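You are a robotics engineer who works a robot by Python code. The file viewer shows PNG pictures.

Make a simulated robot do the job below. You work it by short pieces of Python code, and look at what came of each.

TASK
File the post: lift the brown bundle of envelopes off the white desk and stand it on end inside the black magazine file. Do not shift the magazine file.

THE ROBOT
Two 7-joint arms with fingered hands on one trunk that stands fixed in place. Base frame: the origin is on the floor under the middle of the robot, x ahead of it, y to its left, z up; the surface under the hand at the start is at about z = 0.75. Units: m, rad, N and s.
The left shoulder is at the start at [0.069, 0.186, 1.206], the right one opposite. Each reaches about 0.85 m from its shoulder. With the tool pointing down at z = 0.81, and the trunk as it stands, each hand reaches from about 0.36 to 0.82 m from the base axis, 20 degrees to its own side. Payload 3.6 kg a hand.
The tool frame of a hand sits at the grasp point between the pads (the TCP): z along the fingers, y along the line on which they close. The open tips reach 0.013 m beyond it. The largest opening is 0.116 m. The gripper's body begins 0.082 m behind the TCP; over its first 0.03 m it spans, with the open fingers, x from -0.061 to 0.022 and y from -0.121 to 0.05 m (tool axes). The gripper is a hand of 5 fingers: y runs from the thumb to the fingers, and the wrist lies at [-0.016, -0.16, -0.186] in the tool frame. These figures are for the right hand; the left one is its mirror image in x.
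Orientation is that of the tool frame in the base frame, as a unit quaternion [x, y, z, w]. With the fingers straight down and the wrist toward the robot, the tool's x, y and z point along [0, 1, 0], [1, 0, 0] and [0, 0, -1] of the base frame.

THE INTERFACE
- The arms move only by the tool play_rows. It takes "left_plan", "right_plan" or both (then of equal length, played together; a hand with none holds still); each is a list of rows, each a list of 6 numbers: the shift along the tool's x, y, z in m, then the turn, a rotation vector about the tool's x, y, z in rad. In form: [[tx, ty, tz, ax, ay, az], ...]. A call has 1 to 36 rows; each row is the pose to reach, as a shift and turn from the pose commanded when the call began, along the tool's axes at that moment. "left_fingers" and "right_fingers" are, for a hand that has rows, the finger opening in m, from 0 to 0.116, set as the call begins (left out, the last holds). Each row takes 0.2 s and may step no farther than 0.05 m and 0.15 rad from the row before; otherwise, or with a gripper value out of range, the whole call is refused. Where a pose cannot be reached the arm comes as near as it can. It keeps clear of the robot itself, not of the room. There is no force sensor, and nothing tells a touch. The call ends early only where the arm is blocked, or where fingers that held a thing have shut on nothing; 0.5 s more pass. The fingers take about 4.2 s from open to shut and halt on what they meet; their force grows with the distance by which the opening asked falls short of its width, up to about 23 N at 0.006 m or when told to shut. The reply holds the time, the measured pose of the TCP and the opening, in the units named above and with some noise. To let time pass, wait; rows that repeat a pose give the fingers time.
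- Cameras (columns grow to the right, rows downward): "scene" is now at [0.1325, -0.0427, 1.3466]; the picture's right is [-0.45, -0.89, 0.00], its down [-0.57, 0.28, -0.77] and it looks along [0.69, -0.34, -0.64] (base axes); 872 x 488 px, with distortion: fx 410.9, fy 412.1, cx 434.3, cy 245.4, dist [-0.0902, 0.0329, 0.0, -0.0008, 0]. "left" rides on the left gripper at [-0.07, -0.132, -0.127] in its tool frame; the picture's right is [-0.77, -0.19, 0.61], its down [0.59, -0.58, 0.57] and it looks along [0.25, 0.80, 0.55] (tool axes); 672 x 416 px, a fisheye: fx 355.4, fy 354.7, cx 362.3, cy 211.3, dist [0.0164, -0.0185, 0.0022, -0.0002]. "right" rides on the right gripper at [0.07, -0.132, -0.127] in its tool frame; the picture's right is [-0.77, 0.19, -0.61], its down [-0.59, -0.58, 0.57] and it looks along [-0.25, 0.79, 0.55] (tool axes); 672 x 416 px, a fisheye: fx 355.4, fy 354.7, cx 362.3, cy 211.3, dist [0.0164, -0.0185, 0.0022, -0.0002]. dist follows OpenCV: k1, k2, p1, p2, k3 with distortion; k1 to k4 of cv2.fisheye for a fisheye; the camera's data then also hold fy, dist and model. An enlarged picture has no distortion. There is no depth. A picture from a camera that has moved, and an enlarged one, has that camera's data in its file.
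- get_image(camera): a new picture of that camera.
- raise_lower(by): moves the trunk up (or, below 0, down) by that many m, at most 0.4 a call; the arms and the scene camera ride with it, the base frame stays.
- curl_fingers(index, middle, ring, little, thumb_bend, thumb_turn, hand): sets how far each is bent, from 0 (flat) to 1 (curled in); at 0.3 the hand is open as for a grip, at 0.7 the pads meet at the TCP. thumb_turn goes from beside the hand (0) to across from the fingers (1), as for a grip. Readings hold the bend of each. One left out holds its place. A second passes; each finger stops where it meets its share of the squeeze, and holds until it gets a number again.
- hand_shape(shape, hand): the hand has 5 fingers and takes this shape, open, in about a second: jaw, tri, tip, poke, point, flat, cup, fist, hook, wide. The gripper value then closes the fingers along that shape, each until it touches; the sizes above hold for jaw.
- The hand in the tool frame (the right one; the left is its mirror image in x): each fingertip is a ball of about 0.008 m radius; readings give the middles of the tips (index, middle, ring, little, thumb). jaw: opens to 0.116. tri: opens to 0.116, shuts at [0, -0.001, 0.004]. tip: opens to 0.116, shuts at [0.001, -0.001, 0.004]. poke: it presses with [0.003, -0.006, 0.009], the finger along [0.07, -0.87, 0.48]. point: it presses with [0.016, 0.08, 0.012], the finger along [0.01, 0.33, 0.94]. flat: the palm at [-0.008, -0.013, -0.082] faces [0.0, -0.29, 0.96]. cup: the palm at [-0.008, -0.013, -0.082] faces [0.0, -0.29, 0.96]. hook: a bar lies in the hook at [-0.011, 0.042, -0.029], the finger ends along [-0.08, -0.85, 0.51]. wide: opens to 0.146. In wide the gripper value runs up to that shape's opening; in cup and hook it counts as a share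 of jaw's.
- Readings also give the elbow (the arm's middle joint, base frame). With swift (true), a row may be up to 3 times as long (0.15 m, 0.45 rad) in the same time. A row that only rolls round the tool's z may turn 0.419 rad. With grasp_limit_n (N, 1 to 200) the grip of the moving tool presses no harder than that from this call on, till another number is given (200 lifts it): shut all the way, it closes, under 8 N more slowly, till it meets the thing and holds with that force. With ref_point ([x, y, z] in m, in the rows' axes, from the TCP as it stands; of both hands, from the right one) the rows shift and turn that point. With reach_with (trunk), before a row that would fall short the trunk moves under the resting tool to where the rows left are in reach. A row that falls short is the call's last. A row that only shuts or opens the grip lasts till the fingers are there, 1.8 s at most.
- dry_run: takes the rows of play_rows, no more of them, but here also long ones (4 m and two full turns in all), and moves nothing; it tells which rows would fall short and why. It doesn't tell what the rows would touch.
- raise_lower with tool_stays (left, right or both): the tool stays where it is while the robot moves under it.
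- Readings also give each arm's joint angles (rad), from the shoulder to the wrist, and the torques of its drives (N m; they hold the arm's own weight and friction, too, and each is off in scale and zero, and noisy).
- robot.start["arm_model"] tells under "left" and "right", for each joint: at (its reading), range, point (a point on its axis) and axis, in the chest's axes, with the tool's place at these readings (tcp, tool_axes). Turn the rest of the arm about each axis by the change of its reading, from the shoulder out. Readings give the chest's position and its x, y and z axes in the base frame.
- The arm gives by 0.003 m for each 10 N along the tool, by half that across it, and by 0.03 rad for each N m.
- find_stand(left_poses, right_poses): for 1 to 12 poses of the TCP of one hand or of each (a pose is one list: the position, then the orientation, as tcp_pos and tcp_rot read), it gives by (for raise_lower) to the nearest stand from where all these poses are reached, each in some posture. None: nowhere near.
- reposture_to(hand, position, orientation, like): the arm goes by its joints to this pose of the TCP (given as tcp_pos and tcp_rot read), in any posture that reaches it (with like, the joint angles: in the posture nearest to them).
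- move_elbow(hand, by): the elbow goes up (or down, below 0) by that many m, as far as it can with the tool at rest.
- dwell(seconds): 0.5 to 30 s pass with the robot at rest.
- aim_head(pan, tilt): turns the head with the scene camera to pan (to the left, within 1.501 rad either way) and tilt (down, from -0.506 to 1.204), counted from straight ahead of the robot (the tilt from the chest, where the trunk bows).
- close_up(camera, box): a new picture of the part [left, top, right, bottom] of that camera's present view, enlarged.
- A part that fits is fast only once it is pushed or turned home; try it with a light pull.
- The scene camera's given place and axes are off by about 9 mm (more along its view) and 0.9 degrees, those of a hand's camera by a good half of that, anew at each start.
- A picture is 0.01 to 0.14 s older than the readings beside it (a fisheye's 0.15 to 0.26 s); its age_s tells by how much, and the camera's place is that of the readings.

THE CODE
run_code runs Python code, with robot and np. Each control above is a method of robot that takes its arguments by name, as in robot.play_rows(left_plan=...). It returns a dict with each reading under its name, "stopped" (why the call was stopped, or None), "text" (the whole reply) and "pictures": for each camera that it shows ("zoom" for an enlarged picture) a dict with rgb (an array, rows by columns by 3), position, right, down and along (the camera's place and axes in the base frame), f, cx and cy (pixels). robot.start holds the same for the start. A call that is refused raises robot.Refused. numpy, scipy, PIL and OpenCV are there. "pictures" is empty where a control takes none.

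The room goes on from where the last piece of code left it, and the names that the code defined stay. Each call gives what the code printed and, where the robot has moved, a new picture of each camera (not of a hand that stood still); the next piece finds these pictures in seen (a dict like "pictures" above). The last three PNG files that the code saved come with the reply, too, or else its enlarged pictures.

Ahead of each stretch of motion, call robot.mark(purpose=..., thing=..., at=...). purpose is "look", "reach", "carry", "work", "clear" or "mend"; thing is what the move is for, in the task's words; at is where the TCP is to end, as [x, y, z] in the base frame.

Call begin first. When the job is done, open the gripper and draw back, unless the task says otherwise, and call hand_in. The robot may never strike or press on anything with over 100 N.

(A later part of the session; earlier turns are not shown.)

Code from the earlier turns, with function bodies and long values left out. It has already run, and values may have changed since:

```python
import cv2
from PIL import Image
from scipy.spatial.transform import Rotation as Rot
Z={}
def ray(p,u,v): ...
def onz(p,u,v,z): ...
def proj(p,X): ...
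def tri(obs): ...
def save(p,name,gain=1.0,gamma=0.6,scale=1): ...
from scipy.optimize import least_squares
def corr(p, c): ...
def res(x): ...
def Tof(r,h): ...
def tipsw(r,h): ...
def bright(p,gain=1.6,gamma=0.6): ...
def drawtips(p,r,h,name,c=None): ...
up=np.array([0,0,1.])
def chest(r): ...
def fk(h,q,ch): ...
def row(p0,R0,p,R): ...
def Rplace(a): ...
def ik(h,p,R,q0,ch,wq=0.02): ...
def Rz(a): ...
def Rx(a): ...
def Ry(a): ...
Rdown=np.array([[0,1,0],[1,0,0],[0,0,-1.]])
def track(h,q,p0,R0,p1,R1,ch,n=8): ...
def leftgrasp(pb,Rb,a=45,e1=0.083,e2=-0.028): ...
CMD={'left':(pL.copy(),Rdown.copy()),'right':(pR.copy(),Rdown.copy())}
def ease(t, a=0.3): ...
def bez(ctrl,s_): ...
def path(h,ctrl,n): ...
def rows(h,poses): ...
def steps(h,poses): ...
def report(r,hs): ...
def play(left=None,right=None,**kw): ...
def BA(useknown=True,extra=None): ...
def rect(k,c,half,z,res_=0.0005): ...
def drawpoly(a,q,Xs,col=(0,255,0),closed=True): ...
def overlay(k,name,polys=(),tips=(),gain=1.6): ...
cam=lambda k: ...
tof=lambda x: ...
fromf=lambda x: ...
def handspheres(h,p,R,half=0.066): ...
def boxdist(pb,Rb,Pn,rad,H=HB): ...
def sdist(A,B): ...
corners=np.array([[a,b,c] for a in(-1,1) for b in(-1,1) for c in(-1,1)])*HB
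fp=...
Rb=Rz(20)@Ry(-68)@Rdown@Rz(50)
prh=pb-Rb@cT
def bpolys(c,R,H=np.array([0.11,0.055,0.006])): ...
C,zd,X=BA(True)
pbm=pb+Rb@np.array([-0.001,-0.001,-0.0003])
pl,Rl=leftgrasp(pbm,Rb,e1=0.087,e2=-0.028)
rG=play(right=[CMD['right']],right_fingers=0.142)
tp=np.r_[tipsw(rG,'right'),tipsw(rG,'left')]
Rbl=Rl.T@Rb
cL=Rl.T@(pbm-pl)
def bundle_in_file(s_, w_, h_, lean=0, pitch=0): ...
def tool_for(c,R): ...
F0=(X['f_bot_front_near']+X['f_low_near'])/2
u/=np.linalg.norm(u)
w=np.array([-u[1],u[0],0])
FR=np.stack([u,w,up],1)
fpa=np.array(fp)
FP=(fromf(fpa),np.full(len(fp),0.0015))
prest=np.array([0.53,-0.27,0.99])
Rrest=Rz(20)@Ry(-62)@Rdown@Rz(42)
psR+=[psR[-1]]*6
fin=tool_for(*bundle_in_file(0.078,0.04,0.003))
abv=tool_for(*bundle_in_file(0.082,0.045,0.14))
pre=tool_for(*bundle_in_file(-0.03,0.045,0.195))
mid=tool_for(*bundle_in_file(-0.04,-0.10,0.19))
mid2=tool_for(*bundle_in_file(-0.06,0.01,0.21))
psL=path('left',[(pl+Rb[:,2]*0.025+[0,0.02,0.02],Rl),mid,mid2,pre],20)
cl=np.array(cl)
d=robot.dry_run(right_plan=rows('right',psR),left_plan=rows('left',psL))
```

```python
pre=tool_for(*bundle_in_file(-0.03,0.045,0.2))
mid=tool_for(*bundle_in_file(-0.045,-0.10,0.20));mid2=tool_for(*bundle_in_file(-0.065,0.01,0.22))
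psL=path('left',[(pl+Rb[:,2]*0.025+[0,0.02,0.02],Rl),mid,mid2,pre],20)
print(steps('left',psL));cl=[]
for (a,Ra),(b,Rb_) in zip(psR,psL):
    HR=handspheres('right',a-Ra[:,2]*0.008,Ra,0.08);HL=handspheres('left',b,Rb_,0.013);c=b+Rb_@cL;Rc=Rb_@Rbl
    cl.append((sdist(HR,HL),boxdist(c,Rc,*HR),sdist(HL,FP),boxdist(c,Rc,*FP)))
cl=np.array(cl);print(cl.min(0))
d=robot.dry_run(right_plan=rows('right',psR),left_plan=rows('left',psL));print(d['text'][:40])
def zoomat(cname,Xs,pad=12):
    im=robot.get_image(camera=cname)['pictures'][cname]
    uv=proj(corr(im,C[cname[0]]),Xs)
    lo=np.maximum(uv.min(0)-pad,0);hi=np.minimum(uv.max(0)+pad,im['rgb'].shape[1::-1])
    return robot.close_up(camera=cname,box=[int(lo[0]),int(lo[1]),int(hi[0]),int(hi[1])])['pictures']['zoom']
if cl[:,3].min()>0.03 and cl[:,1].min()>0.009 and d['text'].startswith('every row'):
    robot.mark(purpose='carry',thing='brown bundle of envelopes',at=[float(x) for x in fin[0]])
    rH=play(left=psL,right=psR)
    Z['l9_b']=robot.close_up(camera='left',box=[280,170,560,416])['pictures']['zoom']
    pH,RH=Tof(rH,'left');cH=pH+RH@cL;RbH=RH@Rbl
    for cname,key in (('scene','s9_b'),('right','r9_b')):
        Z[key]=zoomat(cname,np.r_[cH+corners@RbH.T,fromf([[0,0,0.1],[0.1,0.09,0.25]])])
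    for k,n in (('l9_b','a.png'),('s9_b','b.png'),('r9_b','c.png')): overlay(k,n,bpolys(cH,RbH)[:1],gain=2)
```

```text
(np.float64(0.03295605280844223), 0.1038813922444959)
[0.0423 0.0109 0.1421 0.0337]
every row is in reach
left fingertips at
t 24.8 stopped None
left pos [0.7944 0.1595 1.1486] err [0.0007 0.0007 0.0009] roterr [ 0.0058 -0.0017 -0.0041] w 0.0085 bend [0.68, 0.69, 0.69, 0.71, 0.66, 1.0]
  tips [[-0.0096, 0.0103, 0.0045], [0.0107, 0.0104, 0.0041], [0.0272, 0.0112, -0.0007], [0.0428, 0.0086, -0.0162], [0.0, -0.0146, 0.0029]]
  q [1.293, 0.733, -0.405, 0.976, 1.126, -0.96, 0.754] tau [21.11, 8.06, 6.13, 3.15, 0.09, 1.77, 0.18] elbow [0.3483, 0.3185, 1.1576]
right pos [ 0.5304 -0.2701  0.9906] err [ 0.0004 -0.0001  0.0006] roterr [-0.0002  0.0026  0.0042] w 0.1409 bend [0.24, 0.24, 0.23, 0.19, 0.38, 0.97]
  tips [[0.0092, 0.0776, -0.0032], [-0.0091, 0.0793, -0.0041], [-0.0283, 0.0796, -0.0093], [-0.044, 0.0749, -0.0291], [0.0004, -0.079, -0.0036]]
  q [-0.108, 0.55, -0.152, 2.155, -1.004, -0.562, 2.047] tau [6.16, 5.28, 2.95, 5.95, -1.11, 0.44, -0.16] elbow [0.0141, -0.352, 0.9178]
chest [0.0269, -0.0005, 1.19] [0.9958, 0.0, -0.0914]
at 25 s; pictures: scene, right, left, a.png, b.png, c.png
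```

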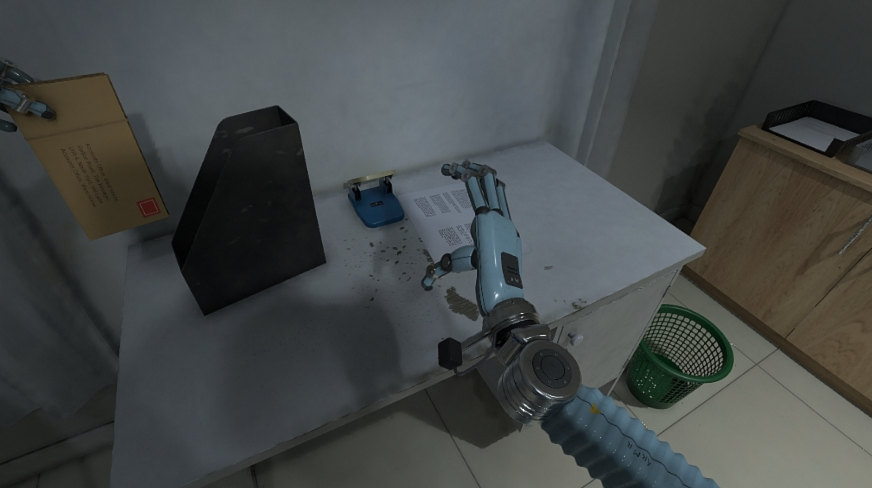

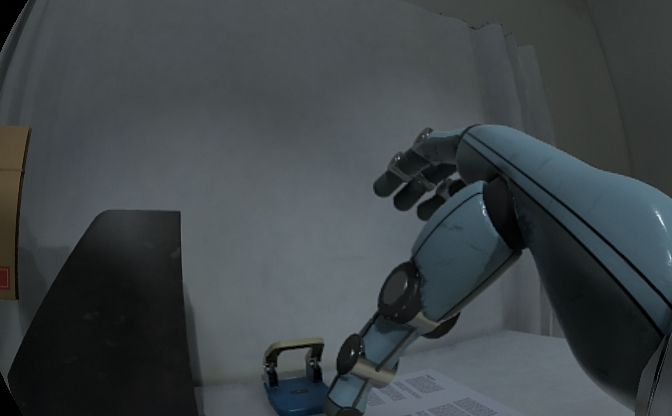

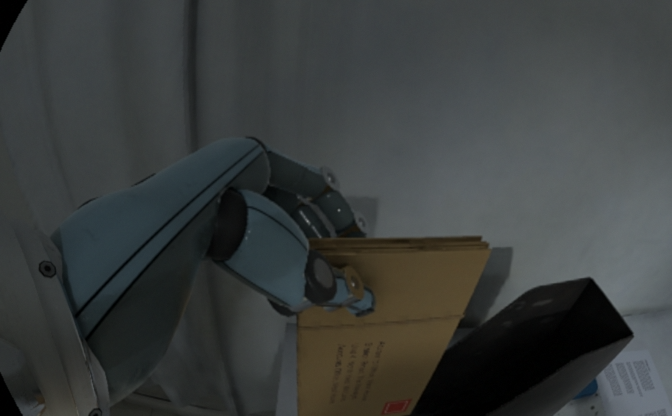

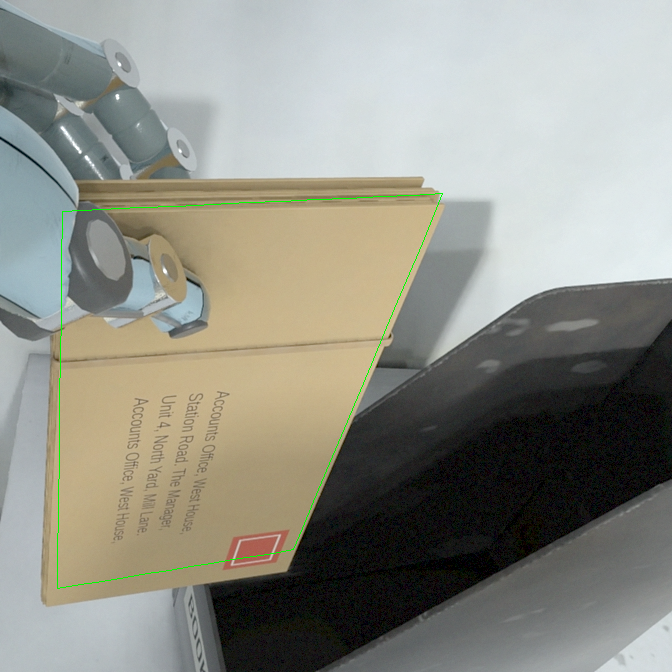

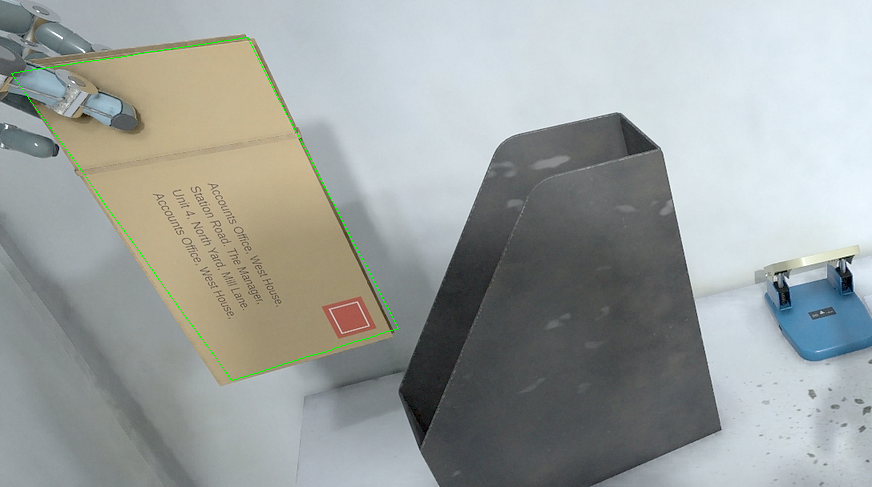

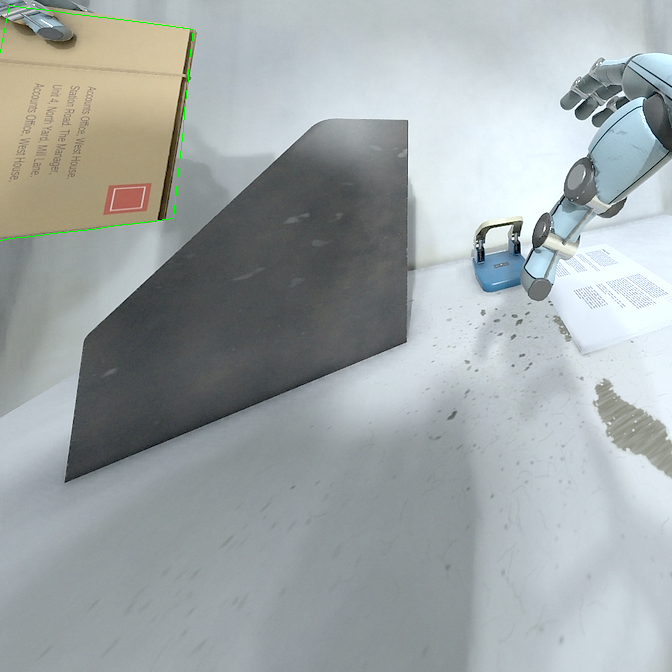

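```python
def fitbundle(obs,c0,R0):
    def f(x):
        R=R0@Rot.from_rotvec(x[3:]).as_matrix();c=c0+R0@x[:3]
        return np.concatenate([(proj(cam(k),c+R@np.array(m))[0]-[a,b]) for k,m,a,b in obs])
    s_=least_squares(f,np.zeros(6));print('shift',s_.x[:3],'deg',np.degrees(s_.x[3:]),'res',s_.fun.round(1))
    return c0+R0@s_.x[:3],R0@Rot.from_rotvec(s_.x[3:]).as_matrix()
TB=(0.11,0.055,-0.006);BB=(-0.11,0.055,-0.006);BF=(-0.11,-0.055,-0.006);TA=(0.031,-0.004,-0.006)
obs=[('l9_b',TB,442,206),('l9_b',BB,287,571),('l9_b',BF,47,605),('l9_b',TA,215,391),
     ('s9_b',TB,250,41),('s9_b',BB,391,337),('s9_b',BF,222,385),('s9_b',TA,206,183),
     ('r9_b',TB,190,28),('r9_b',BB,158,219),('r9_b',TA,87,87)]
cB,RB=fitbundle(obs,cH,RbH)
print(tof(cB),(FR.T@RB).round(3))
Z['l9_f']=robot.close_up(camera='left',box=[380,270,640,416])['pictures']['zoom'];save(Z['l9_f'],'a.png',5,0.6)
```

```text
shift [-0.0006 -0.0022 -0.0047] deg [-0.7739 -1.2989  1.389 ] res [ 4.5 -1.5  0.4 -0.2 -1.4  0.8 -4.9 -0.8 -0.5  0.4  2.7 -0.1  0.8  0.8
 -3.8  2.   1.4  1.3  2.7  3.3  0.6  1.7]
[-0.0327  0.0404  0.3114] [[ 0.023  1.     0.014]
 [ 0.029 -0.015  0.999]
 [ 0.999 -0.022 -0.03 ]]
at 25 s; pictures: a.png
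```

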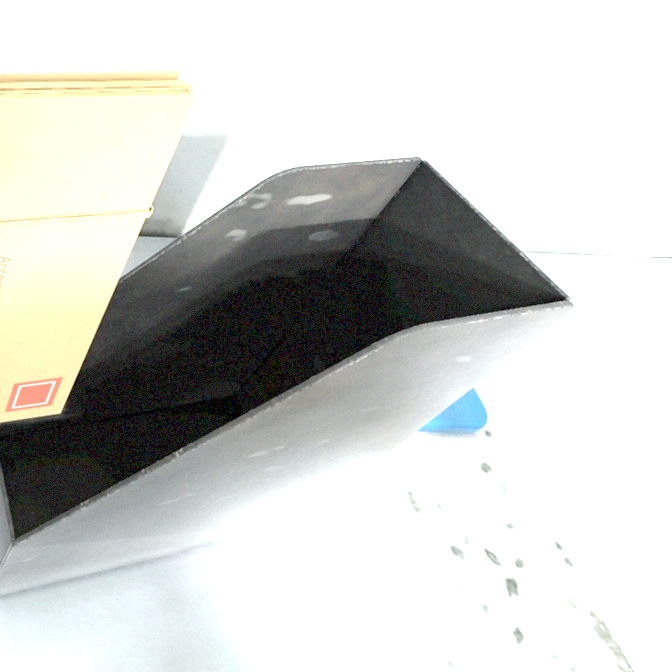

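```python
def onw(k,a,b,w0=0):
    o,d=ray(cam(k),a,b);o=tof(o);d=d@FR;return o+d*(w0-o[1])/d[1]
print([onw(*a) for a in (('r9_b',85,336),('r9_b',311,126),('s9_b',421,447),('s9_b',527,197))])
Rbl=RH.T@RB;cL=RH.T@(cB-pH)
ctrl=[tool_for(*bundle_in_file(*a)) for a in ((0.075,0.045,0.195),(0.10,0.045,0.18),(0.088,0.045,0.11,-1),(0.073,0.042,0.012,-3.5))]
psL=path('left',ctrl,18);print(steps('left',psL))
for b,Rb_ in psL:
    HL=handspheres('left',b+Rb_[:,2]*0.004,Rb_,0.014);c=b+Rb_@cL;Rc=Rb_@Rbl
    print(tof(b).round(3),'front-bottom',tof(c+Rc@[-0.111,-0.055,0]).round(3),'L-file %.3f bundle-file %.3f'%(sdist(HL,FP),boxdist(c,Rc,*FP)))
print(robot.dry_run(left_plan=rows('left',psL))['text'])
b,Rb_=tool_for(*bundle_in_file(0.072,0.042,0.003,-3.8))
for hf in (0.014,0.02,0.026): print(hf,sdist(handspheres('left',b+Rb_[:,2]*0.004,Rb_,hf),FP))
```

```text
[array([-0.0021,  0.    ,  0.1136]), array([0.1399, 0.    , 0.3004]), array([0.0019, 0.    , 0.1142]), array([0.1418, 0.    , 0.297 ])]
(np.float64(0.024203945118762525), 0.009212823530681787)
[-0.055  0.045  0.398] front-bottom [-0.087  0.039  0.201] L-file 0.193 bundle-file 0.040
[-0.047  0.045  0.397] front-bottom [-0.079  0.039  0.2  ] L-file 0.186 bundle-file 0.036
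[-0.033  0.046  0.396] front-bottom [-0.064  0.04   0.199] L-file 0.175 bundle-file 0.031
[-0.014  0.046  0.394] front-bottom [-0.044  0.041  0.197] L-file 0.158 bundle-file 0.031
[0.006 0.046 0.391] front-bottom [-0.023  0.042  0.193] L-file 0.140 bundle-file 0.032
[0.024 0.046 0.385] front-bottom [-0.005  0.043  0.187] L-file 0.123 bundle-file 0.033
[0.037 0.046 0.377] front-bottom [0.009 0.044 0.18 ] L-file 0.108 bundle-file 0.034
[0.047 0.046 0.367] front-bottom [0.019 0.044 0.17 ] L-file 0.095 bundle-file 0.034
[0.053 0.045 0.355] front-bottom [0.026 0.044 0.157] L-file 0.084 bundle-file 0.034
[0.057 0.044 0.34 ] front-bottom [0.029 0.044 0.142] L-file 0.072 bundle-file 0.033
[0.058 0.043 0.322] front-bottom [0.031 0.044 0.124] L-file 0.061 bundle-file 0.028
[0.057 0.042 0.302] front-bottom [0.03  0.044 0.104] L-file 0.050 bundle-file 0.025
[0.055 0.04  0.278] front-bottom [0.028 0.044 0.08 ] L-file 0.038 bundle-file 0.023
[0.052 0.037 0.255] front-bottom [0.025 0.043 0.057] L-file 0.027 bundle-file 0.020
[0.049 0.035 0.234] front-bottom [0.022 0.043 0.036] L-file 0.018 bundle-file 0.017
[0.047 0.033 0.22 ] front-bottom [0.02  0.042 0.022] L-file 0.012 bundle-file 0.015
[0.046 0.033 0.213] front-bottom [0.018 0.042 0.015] L-file 0.010 bundle-file 0.013
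[0.045 0.032 0.21 ] front-bottom [0.018 0.042 0.012] L-file 0.009 bundle-file 0.013
every row is in reach
left fingertips at the last pose, as now bent (base frame): [[0.808, 0.047, 0.964], [0.806, 0.061, 0.951], [0.806, 0.076, 0.942], [0.799, 0.098, 0.94], [0.782, 0.05, 0.957]]
0.014 0.0055096840226044105
0.02 0.00016900453382887688
0.026 -0.004213949483481234
at 25 s; pictures: scene
```

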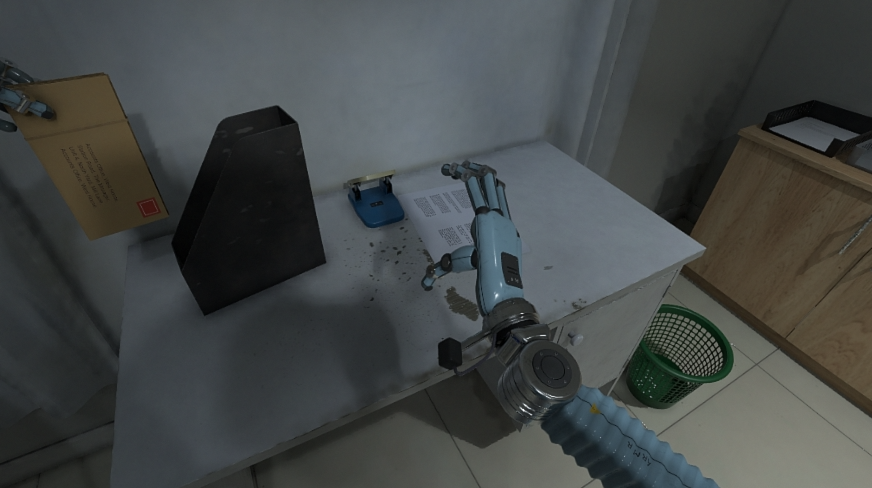

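```python
ctrl=[tool_for(*bundle_in_file(*a)) for a in ((0.075,0.0455,0.195),(0.10,0.0455,0.18),(0.088,0.0455,0.11),(0.075,0.0455,0.012))]
psL=path('left',ctrl,17);print(steps('left',psL))
print(np.array([(sdist(handspheres('left',b+R_[:,2]*0.004,R_,0.014),FP),boxdist(b+R_@cL,R_@Rbl,*FP)) for b,R_ in psL]).min(0))
fin=tool_for(*bundle_in_file(0.074,0.0455,0.003))
for hf in (0.014,0.02,0.026): print(hf,sdist(handspheres('left',fin[0]+fin[1][:,2]*0.004,fin[1],hf),FP))
d=robot.dry_run(left_plan=rows('left',psL+[fin]));print(d['text'][:40])
if d['text'].startswith('every row'):
    robot.mark(purpose='carry',thing='brown bundle of envelopes',at=[float(x) for x in fin[0]])
    rI=play(left=psL)
    Z['l10']=robot.close_up(camera='left',box=[280,170,560,416])['pictures']['zoom']
    pI,RI=Tof(rI,'left');cI=pI+RI@cL;RbI=RI@Rbl
    for cname,key in (('scene','s10'),('right','r10')):
        Z[key]=zoomat(cname,fromf([[-0.03,0,0.0],[-0.03,0,0.27],[0.16,0.09,0.31],[0.16,0,0.0]]),5)
    fpoly=[fromf([[0,w_,0],[0,w_,0.113],[0.148,w_,0.309],[0.249,w_,0.309],[0.249,w_,0]]) for w_ in (0,)]
    for k,n in (('l10','a.png'),('s10','b.png'),('r10','c.png')): overlay(k,n,bpolys(cI,RbI)[:1]+fpoly,gain=2)
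```

```text
(np.float64(0.02557344885385082), 0.006620945525265503)
[0.0163 0.015 ]
0.014 0.013420683047406838
0.02 0.009480795574666849
0.026 0.005583649846328802
every row is in reach
left fingertips at
t 29.0 stopped None
left pos [0.813  0.0562 0.9606] err [0.0003 0.0008 0.0009] roterr [ 0.0016  0.0059 -0.0003] w 0.0085 bend [0.69, 0.69, 0.69, 0.71, 0.65, 1.0]
  tips [[-0.0092, 0.0088, 0.0042], [0.0107, 0.0104, 0.0041], [0.0273, 0.0101, -0.001], [0.0428, 0.0086, -0.0162], [-0.0005, -0.0147, 0.0024]]
  q [1.129, 0.44, -0.538, 0.812, 0.929, -0.539, 0.819] tau [20.89, 7.05, 5.51, 4.03, 0.04, 1.64, 0.12] elbow [0.3482, 0.2486, 1.0745]
chest [0.0269, -0.0007, 1.1895] [0.9958, 0.0, -0.0917]
at 29 s; pictures: scene, left, a.png, b.png, c.png
```

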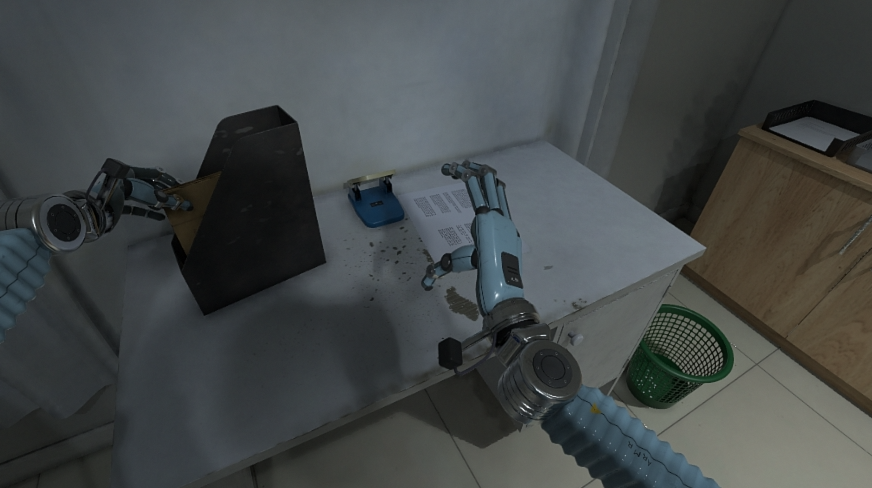

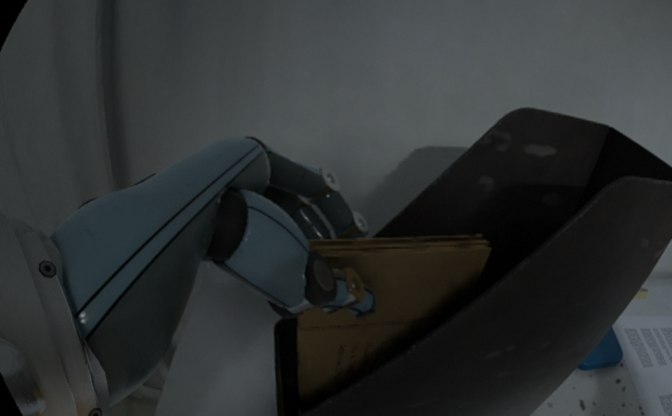

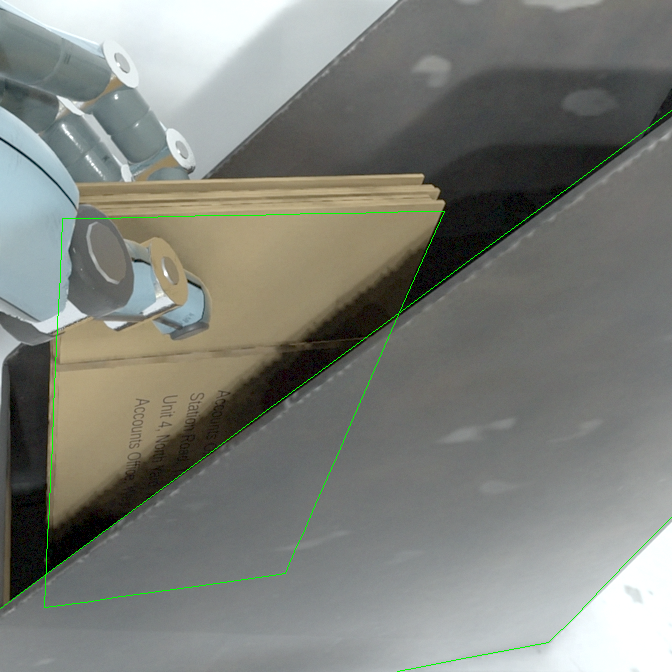

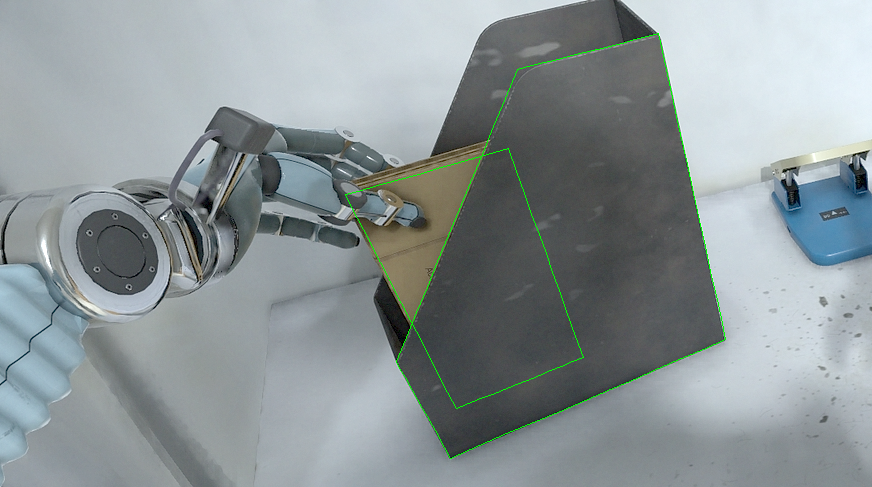

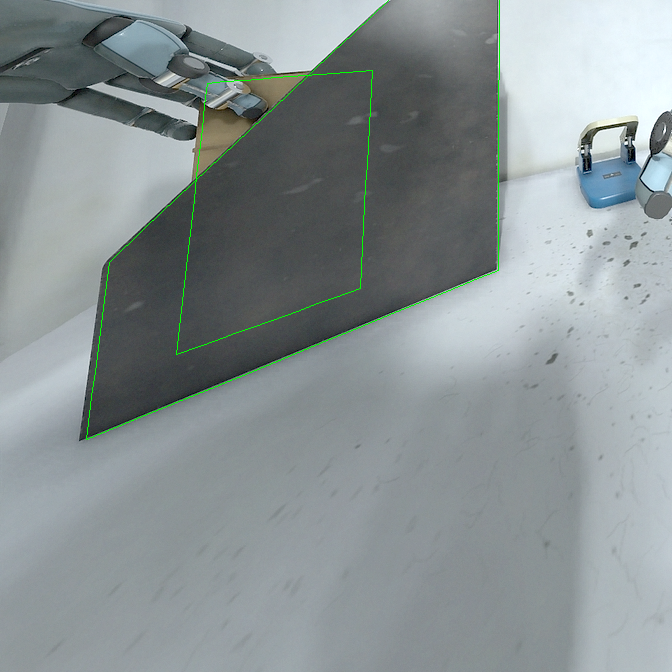

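```python
p0,R0=CMD['left']
rJ=play(left=path('left',[(p0+[0,0,-0.011],R0)],4))
Z['l11']=robot.close_up(camera='left',box=[280,170,560,416])['pictures']['zoom']
Z['s11']=zoomat('scene',fromf([[-0.03,0,0.0],[-0.03,0,0.27],[0.16,0.09,0.31],[0.16,0,0.0]]),5)
pJ,RJ=Tof(rJ,'left');cJ=pJ+RJ@cL;RbJ=RJ@Rbl
print(tof(cJ+corners@RbJ.T)[:4])
for k,n in (('l11','a.png'),('s11','b.png')): overlay(k,n,bpolys(cJ,RbJ)[:1]+fpoly,gain=2)
def shift(k1,k2,x0,y0,x1,y1,m=25):
    g=lambda k:cv2.cvtColor(Z[k]['rgb'],cv2.COLOR_RGB2GRAY).astype(np.float32)
    r_=cv2.matchTemplate(g(k2)[y0-m:y1+m,x0-m:x1+m],g(k1)[y0:y1,x0:x1],cv2.TM_CCOEFF_NORMED)
    _,v,_,l=cv2.minMaxLoc(r_);return l[0]-m,l[1]-m,round(v,2)
print(shift('l10','l11',390,165,455,230),shift('l10','l11',125,390,180,440))
```

```text
t 30.2 stopped None
left pos [0.8122 0.055  0.9509] err [-0.0005 -0.0004  0.0022] roterr [0.0015 0.0043 0.0028] w 0.0085 bend [0.69, 0.69, 0.69, 0.71, 0.65, 1.0]
  tips [[-0.0092, 0.0088, 0.0042], [0.0107, 0.0104, 0.0041], [0.0273, 0.0101, -0.001], [0.0428, 0.0086, -0.0162], [-0.0005, -0.0147, 0.0024]]
  q [1.124, 0.426, -0.538, 0.785, 0.942, -0.515, 0.791] tau [18.99, 6.97, 4.68, 3.41, -0.19, 1.13, 0.09] elbow [0.3492, 0.2479, 1.0721]
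chest [0.0267, -0.0007, 1.1895] [0.9958, 0.0, -0.0914]
[[0.0174 0.0387 0.0023]
 [0.0175 0.0517 0.0023]
 [0.1314 0.0383 0.0018]
 [0.1315 0.0513 0.0018]]
(0, 0, 0.95) (0, 0, 0.82)
at 30 s; pictures: scene, left, a.png, b.png
```

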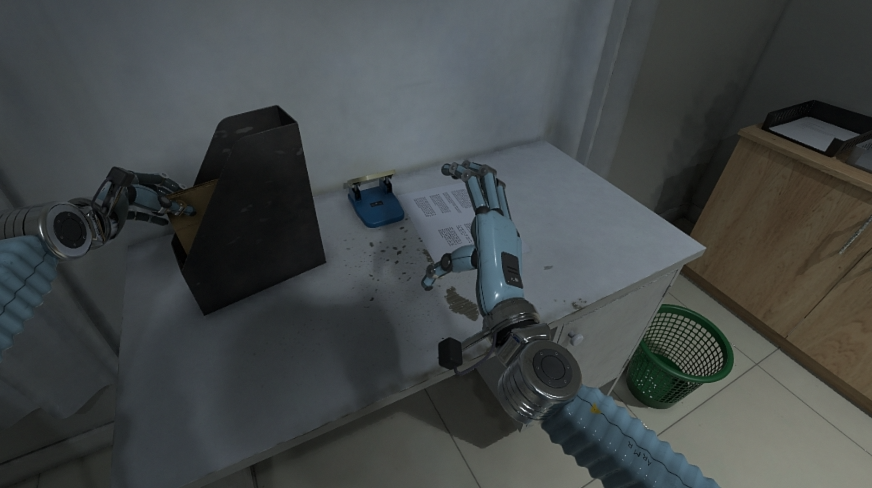

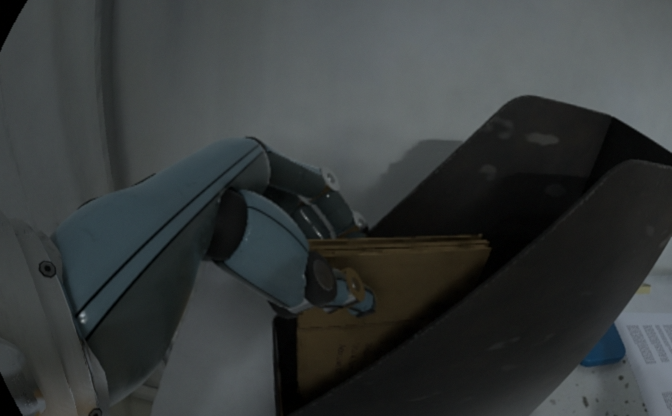

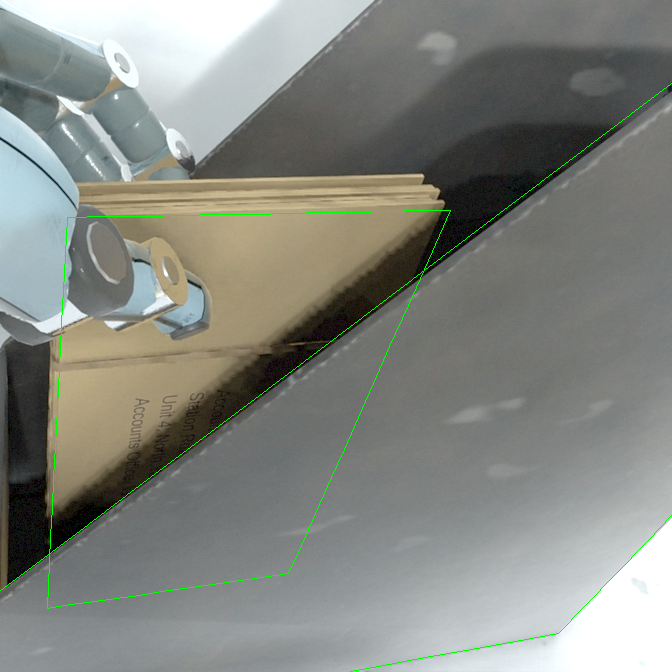

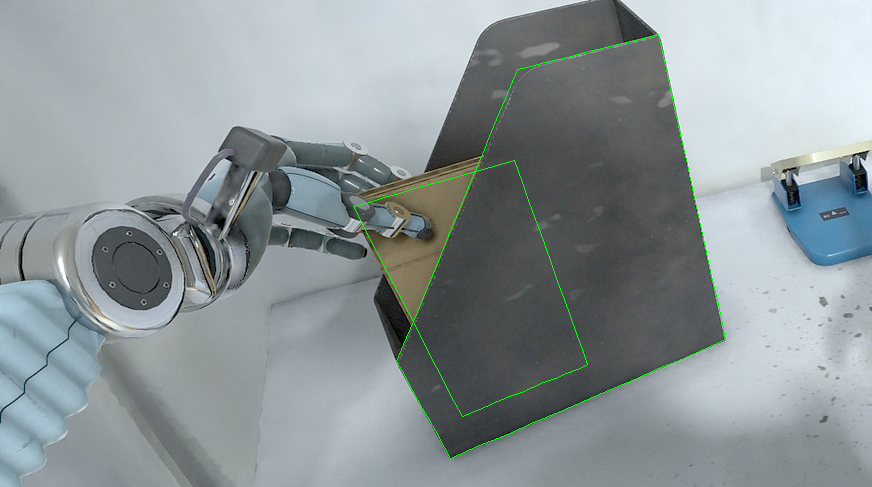

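```python
p0,R0=CMD['left']
pout=p0-R0[:,2]*0.15-w*0.12
robot.mark(purpose='clear',thing='brown bundle of envelopes',at=[float(x) for x in pout])
rK=play(left=[(p0,R0)],left_fingers=0.028)
Z['l12']=robot.close_up(camera='left',box=[280,170,560,416])['pictures']['zoom']
Z['s12']=zoomat('scene',fromf([[-0.03,0,0.0],[-0.03,0,0.27],[0.16,0.09,0.31],[0.16,0,0.0]]),5)
for k,n in (('l12','a.png'),('s12','b.png')): overlay(k,n,bpolys(cJ,RbJ)[:1]+fpoly,gain=2)
print(tof(tipsw(rK,'left')),shift('l11','l12',390,165,455,230))
```

```text
t 31.5 stopped None
left pos [0.8127 0.0553 0.9497] err [-0.     -0.0001  0.001 ] roterr [ 0.0018  0.0033 -0.0004] w 0.0261 bend [0.6, 0.61, 0.61, 0.6, 0.59, 1.0]
  tips [[-0.0095, 0.0222, 0.0048], [0.0101, 0.0223, 0.0041], [0.0268, 0.0217, -0.0002], [0.0441, 0.0251, -0.0166], [0.0004, -0.022, 0.0035]]
  q [1.124, 0.424, -0.539, 0.78, 0.944, -0.513, 0.787] tau [20.92, 6.49, 5.06, 3.98, -0.05, 1.56, 0.11] elbow [0.3466, 0.248, 1.071]
chest [0.0276, -0.0003, 1.1886] [0.9958, 0.0001, -0.0917]
[[0.057  0.07   0.204 ]
 [0.0429 0.0702 0.1903]
 [0.0282 0.0696 0.1813]
 [0.0044 0.0728 0.1802]
 [0.0497 0.0259 0.1968]] (4, -4, 0.95)
at 32 s; pictures: scene, left, a.png, b.png
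```

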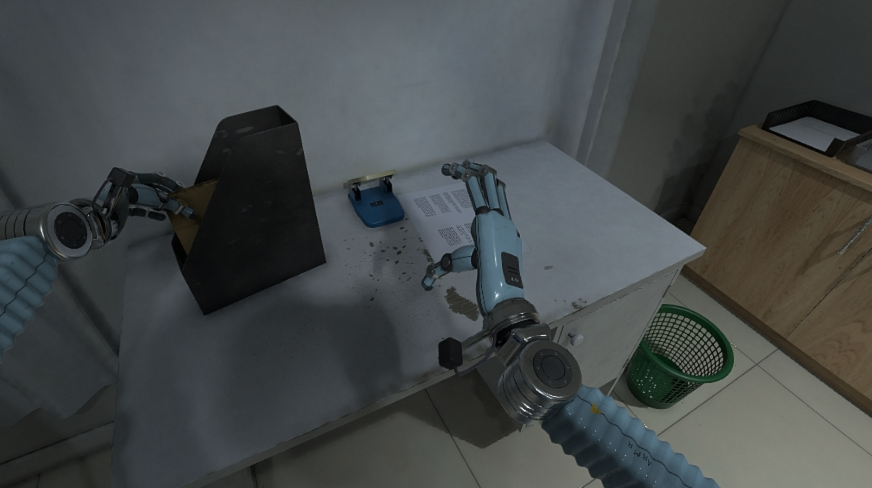

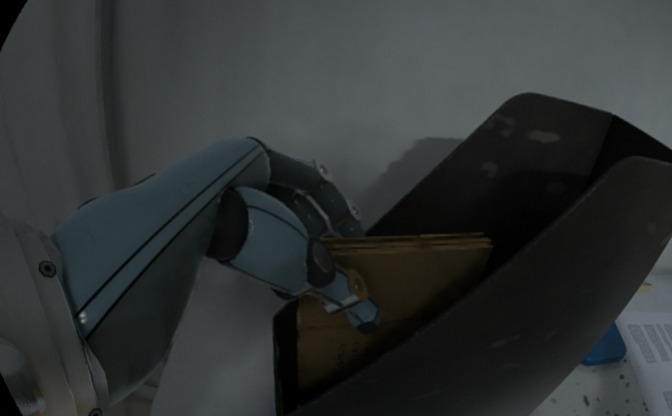

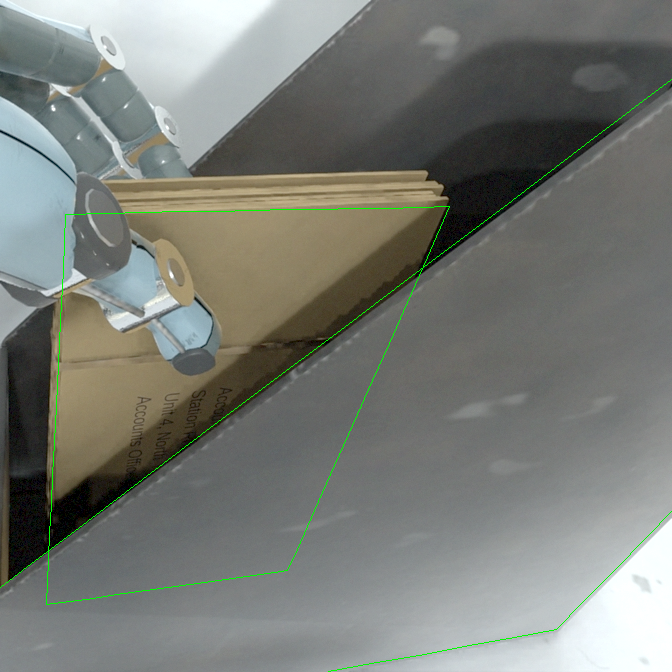

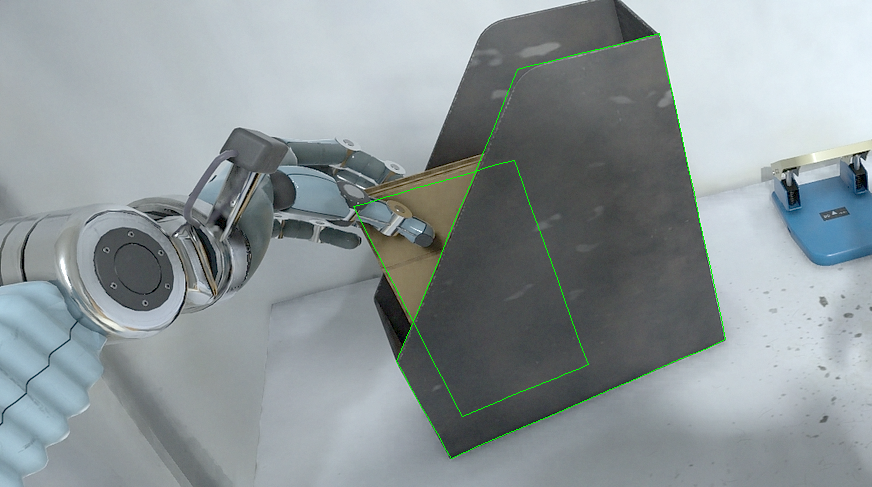

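```python
p0,R0=CMD['left']
dz=-R0[:,2];dz=dz-w*(dz@w);dz/=np.linalg.norm(dz)
p1=p0+dz*0.07-w*0.001;pout=p0+dz*0.15-w*0.13
robot.mark(purpose='clear',thing='brown bundle of envelopes',at=[float(x) for x in pout])
r=play(left=path('left',[(p1,R0)],5))
if r['stopped'] is None:
    rL=play(left=path('left',[(p0+dz*0.125,R0),(pout,R0)],13),left_fingers=0.116)
Z['s13']=zoomat('scene',fromf([[-0.03,0,0.0],[-0.03,0,0.27],[0.16,0.09,0.31],[0.16,0,0.0]]),5)
Z['l13']=zoomat('left',fromf([[-0.0,0,0.1],[-0.0,0,0.25],[0.25,0.09,0.31],[0.25,0,0.31],[0.16,0,0.0]]),10)
Z['s13_f']=robot.close_up(camera='scene',box=[140,80,380,330])['pictures']['zoom']
for k,n in (('l13','a.png'),('s13','b.png')): overlay(k,n,bpolys(cJ,RbJ)[:1]+fpoly,gain=2)
Image.fromarray(((bright(Z['s13_f']).astype(float)+bright(Z['s_f']))/2).astype(np.uint8)).save('c.png')
print([shift('s_f','s13_f',*b,m=8) for b in ((314,437,354,475),(551,334,591,374),(460,40,530,110))])
```

```text
t 32.8 stopped None
left pos [0.8037 0.1064 0.997 ] err [-0.0002  0.001   0.    ] roterr [0.0004 0.0045 0.0002] w 0.0281 bend [0.6, 0.61, 0.61, 0.6, 0.6, 1.0]
  tips [[-0.0095, 0.0222, 0.0048], [0.0101, 0.0223, 0.0041], [0.0268, 0.0217, -0.0002], [0.0441, 0.0251, -0.0166], [0.0004, -0.022, 0.0035]]
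  q [1.103, 0.586, -0.529, 0.956, 1.016, -0.63, 0.815] tau [20.69, 7.3, 6.08, 2.95, 0.06, 1.52, 0.03] elbow [0.3368, 0.2898, 1.0833]
chest [0.0276, -0.0001, 1.1885] [0.9958, 0.0001, -0.0918]
t 35.8 stopped None
left pos [0.666  0.1431 1.053 ] err [-0.0016  0.0004  0.0008] roterr [-0.      0.0014 -0.0013] w 0.116 bend [0.3, 0.3, 0.3, 0.31, 0.3, 0.98]
  tips [[-0.0091, 0.0665, 0.0046], [0.0103, 0.0661, 0.0048], [0.0272, 0.0673, 0.0005], [0.044, 0.0658, -0.0201], [0.0, -0.0669, 0.0039]]
  q [0.777, 0.92, -0.377, 1.77, 0.86, -0.904, 1.251] tau [15.88, 9.11, 7.88, 1.44, -0.47, 1.57, 0.01] elbow [0.2528, 0.4056, 1.0635]
chest [0.0275, -0.0002, 1.1882] [0.9958, 0.0, -0.0918]
[(0, 0, 0.99), (0, 0, 0.99), (0, -1, 0.99)]
at 36 s; pictures: scene, left, a.png, b.png, c.png
```

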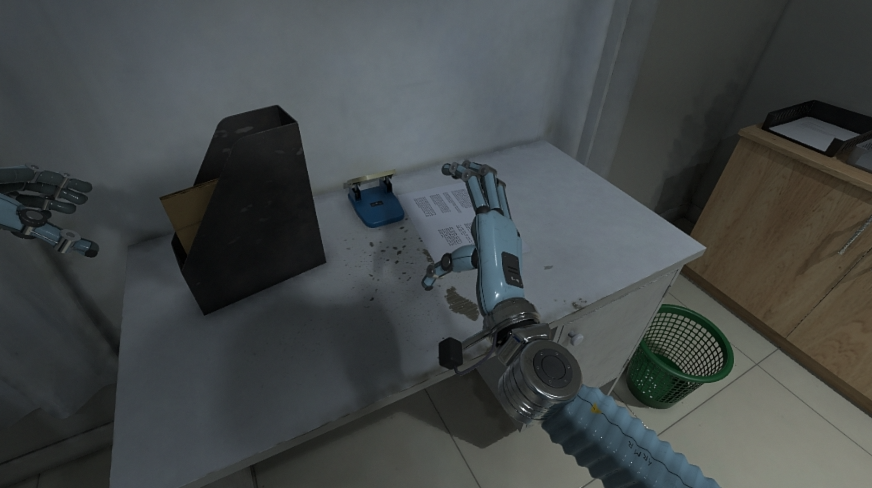

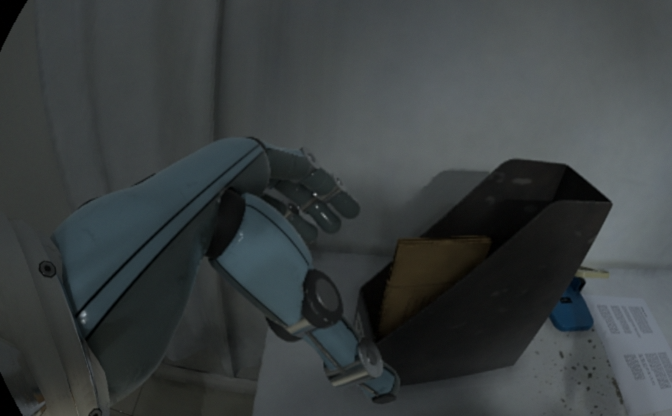

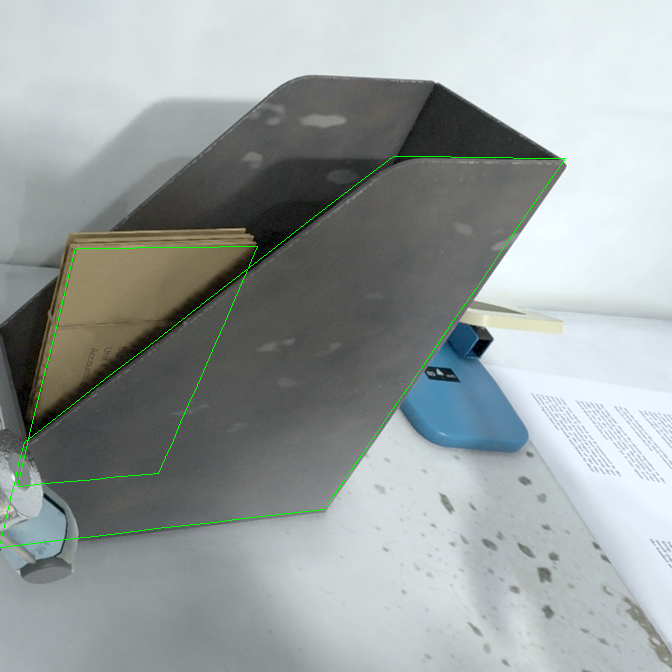

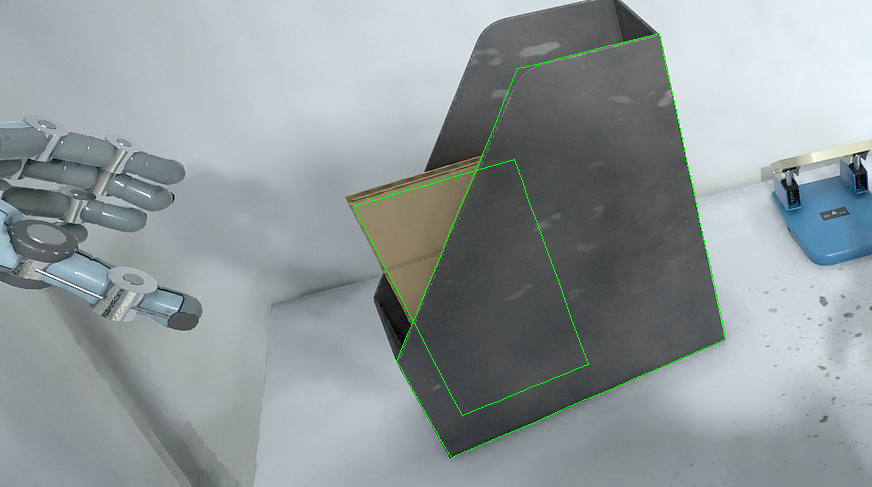

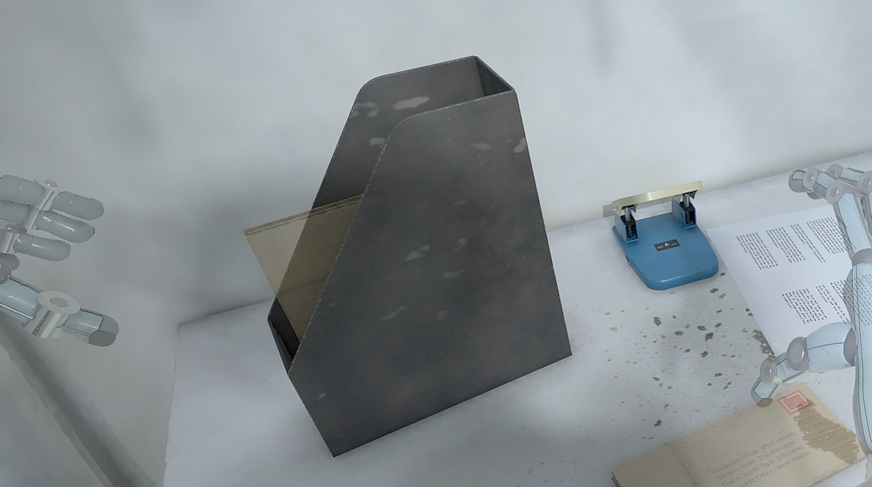

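Request:
hand_in()

```text
Handed in.
```

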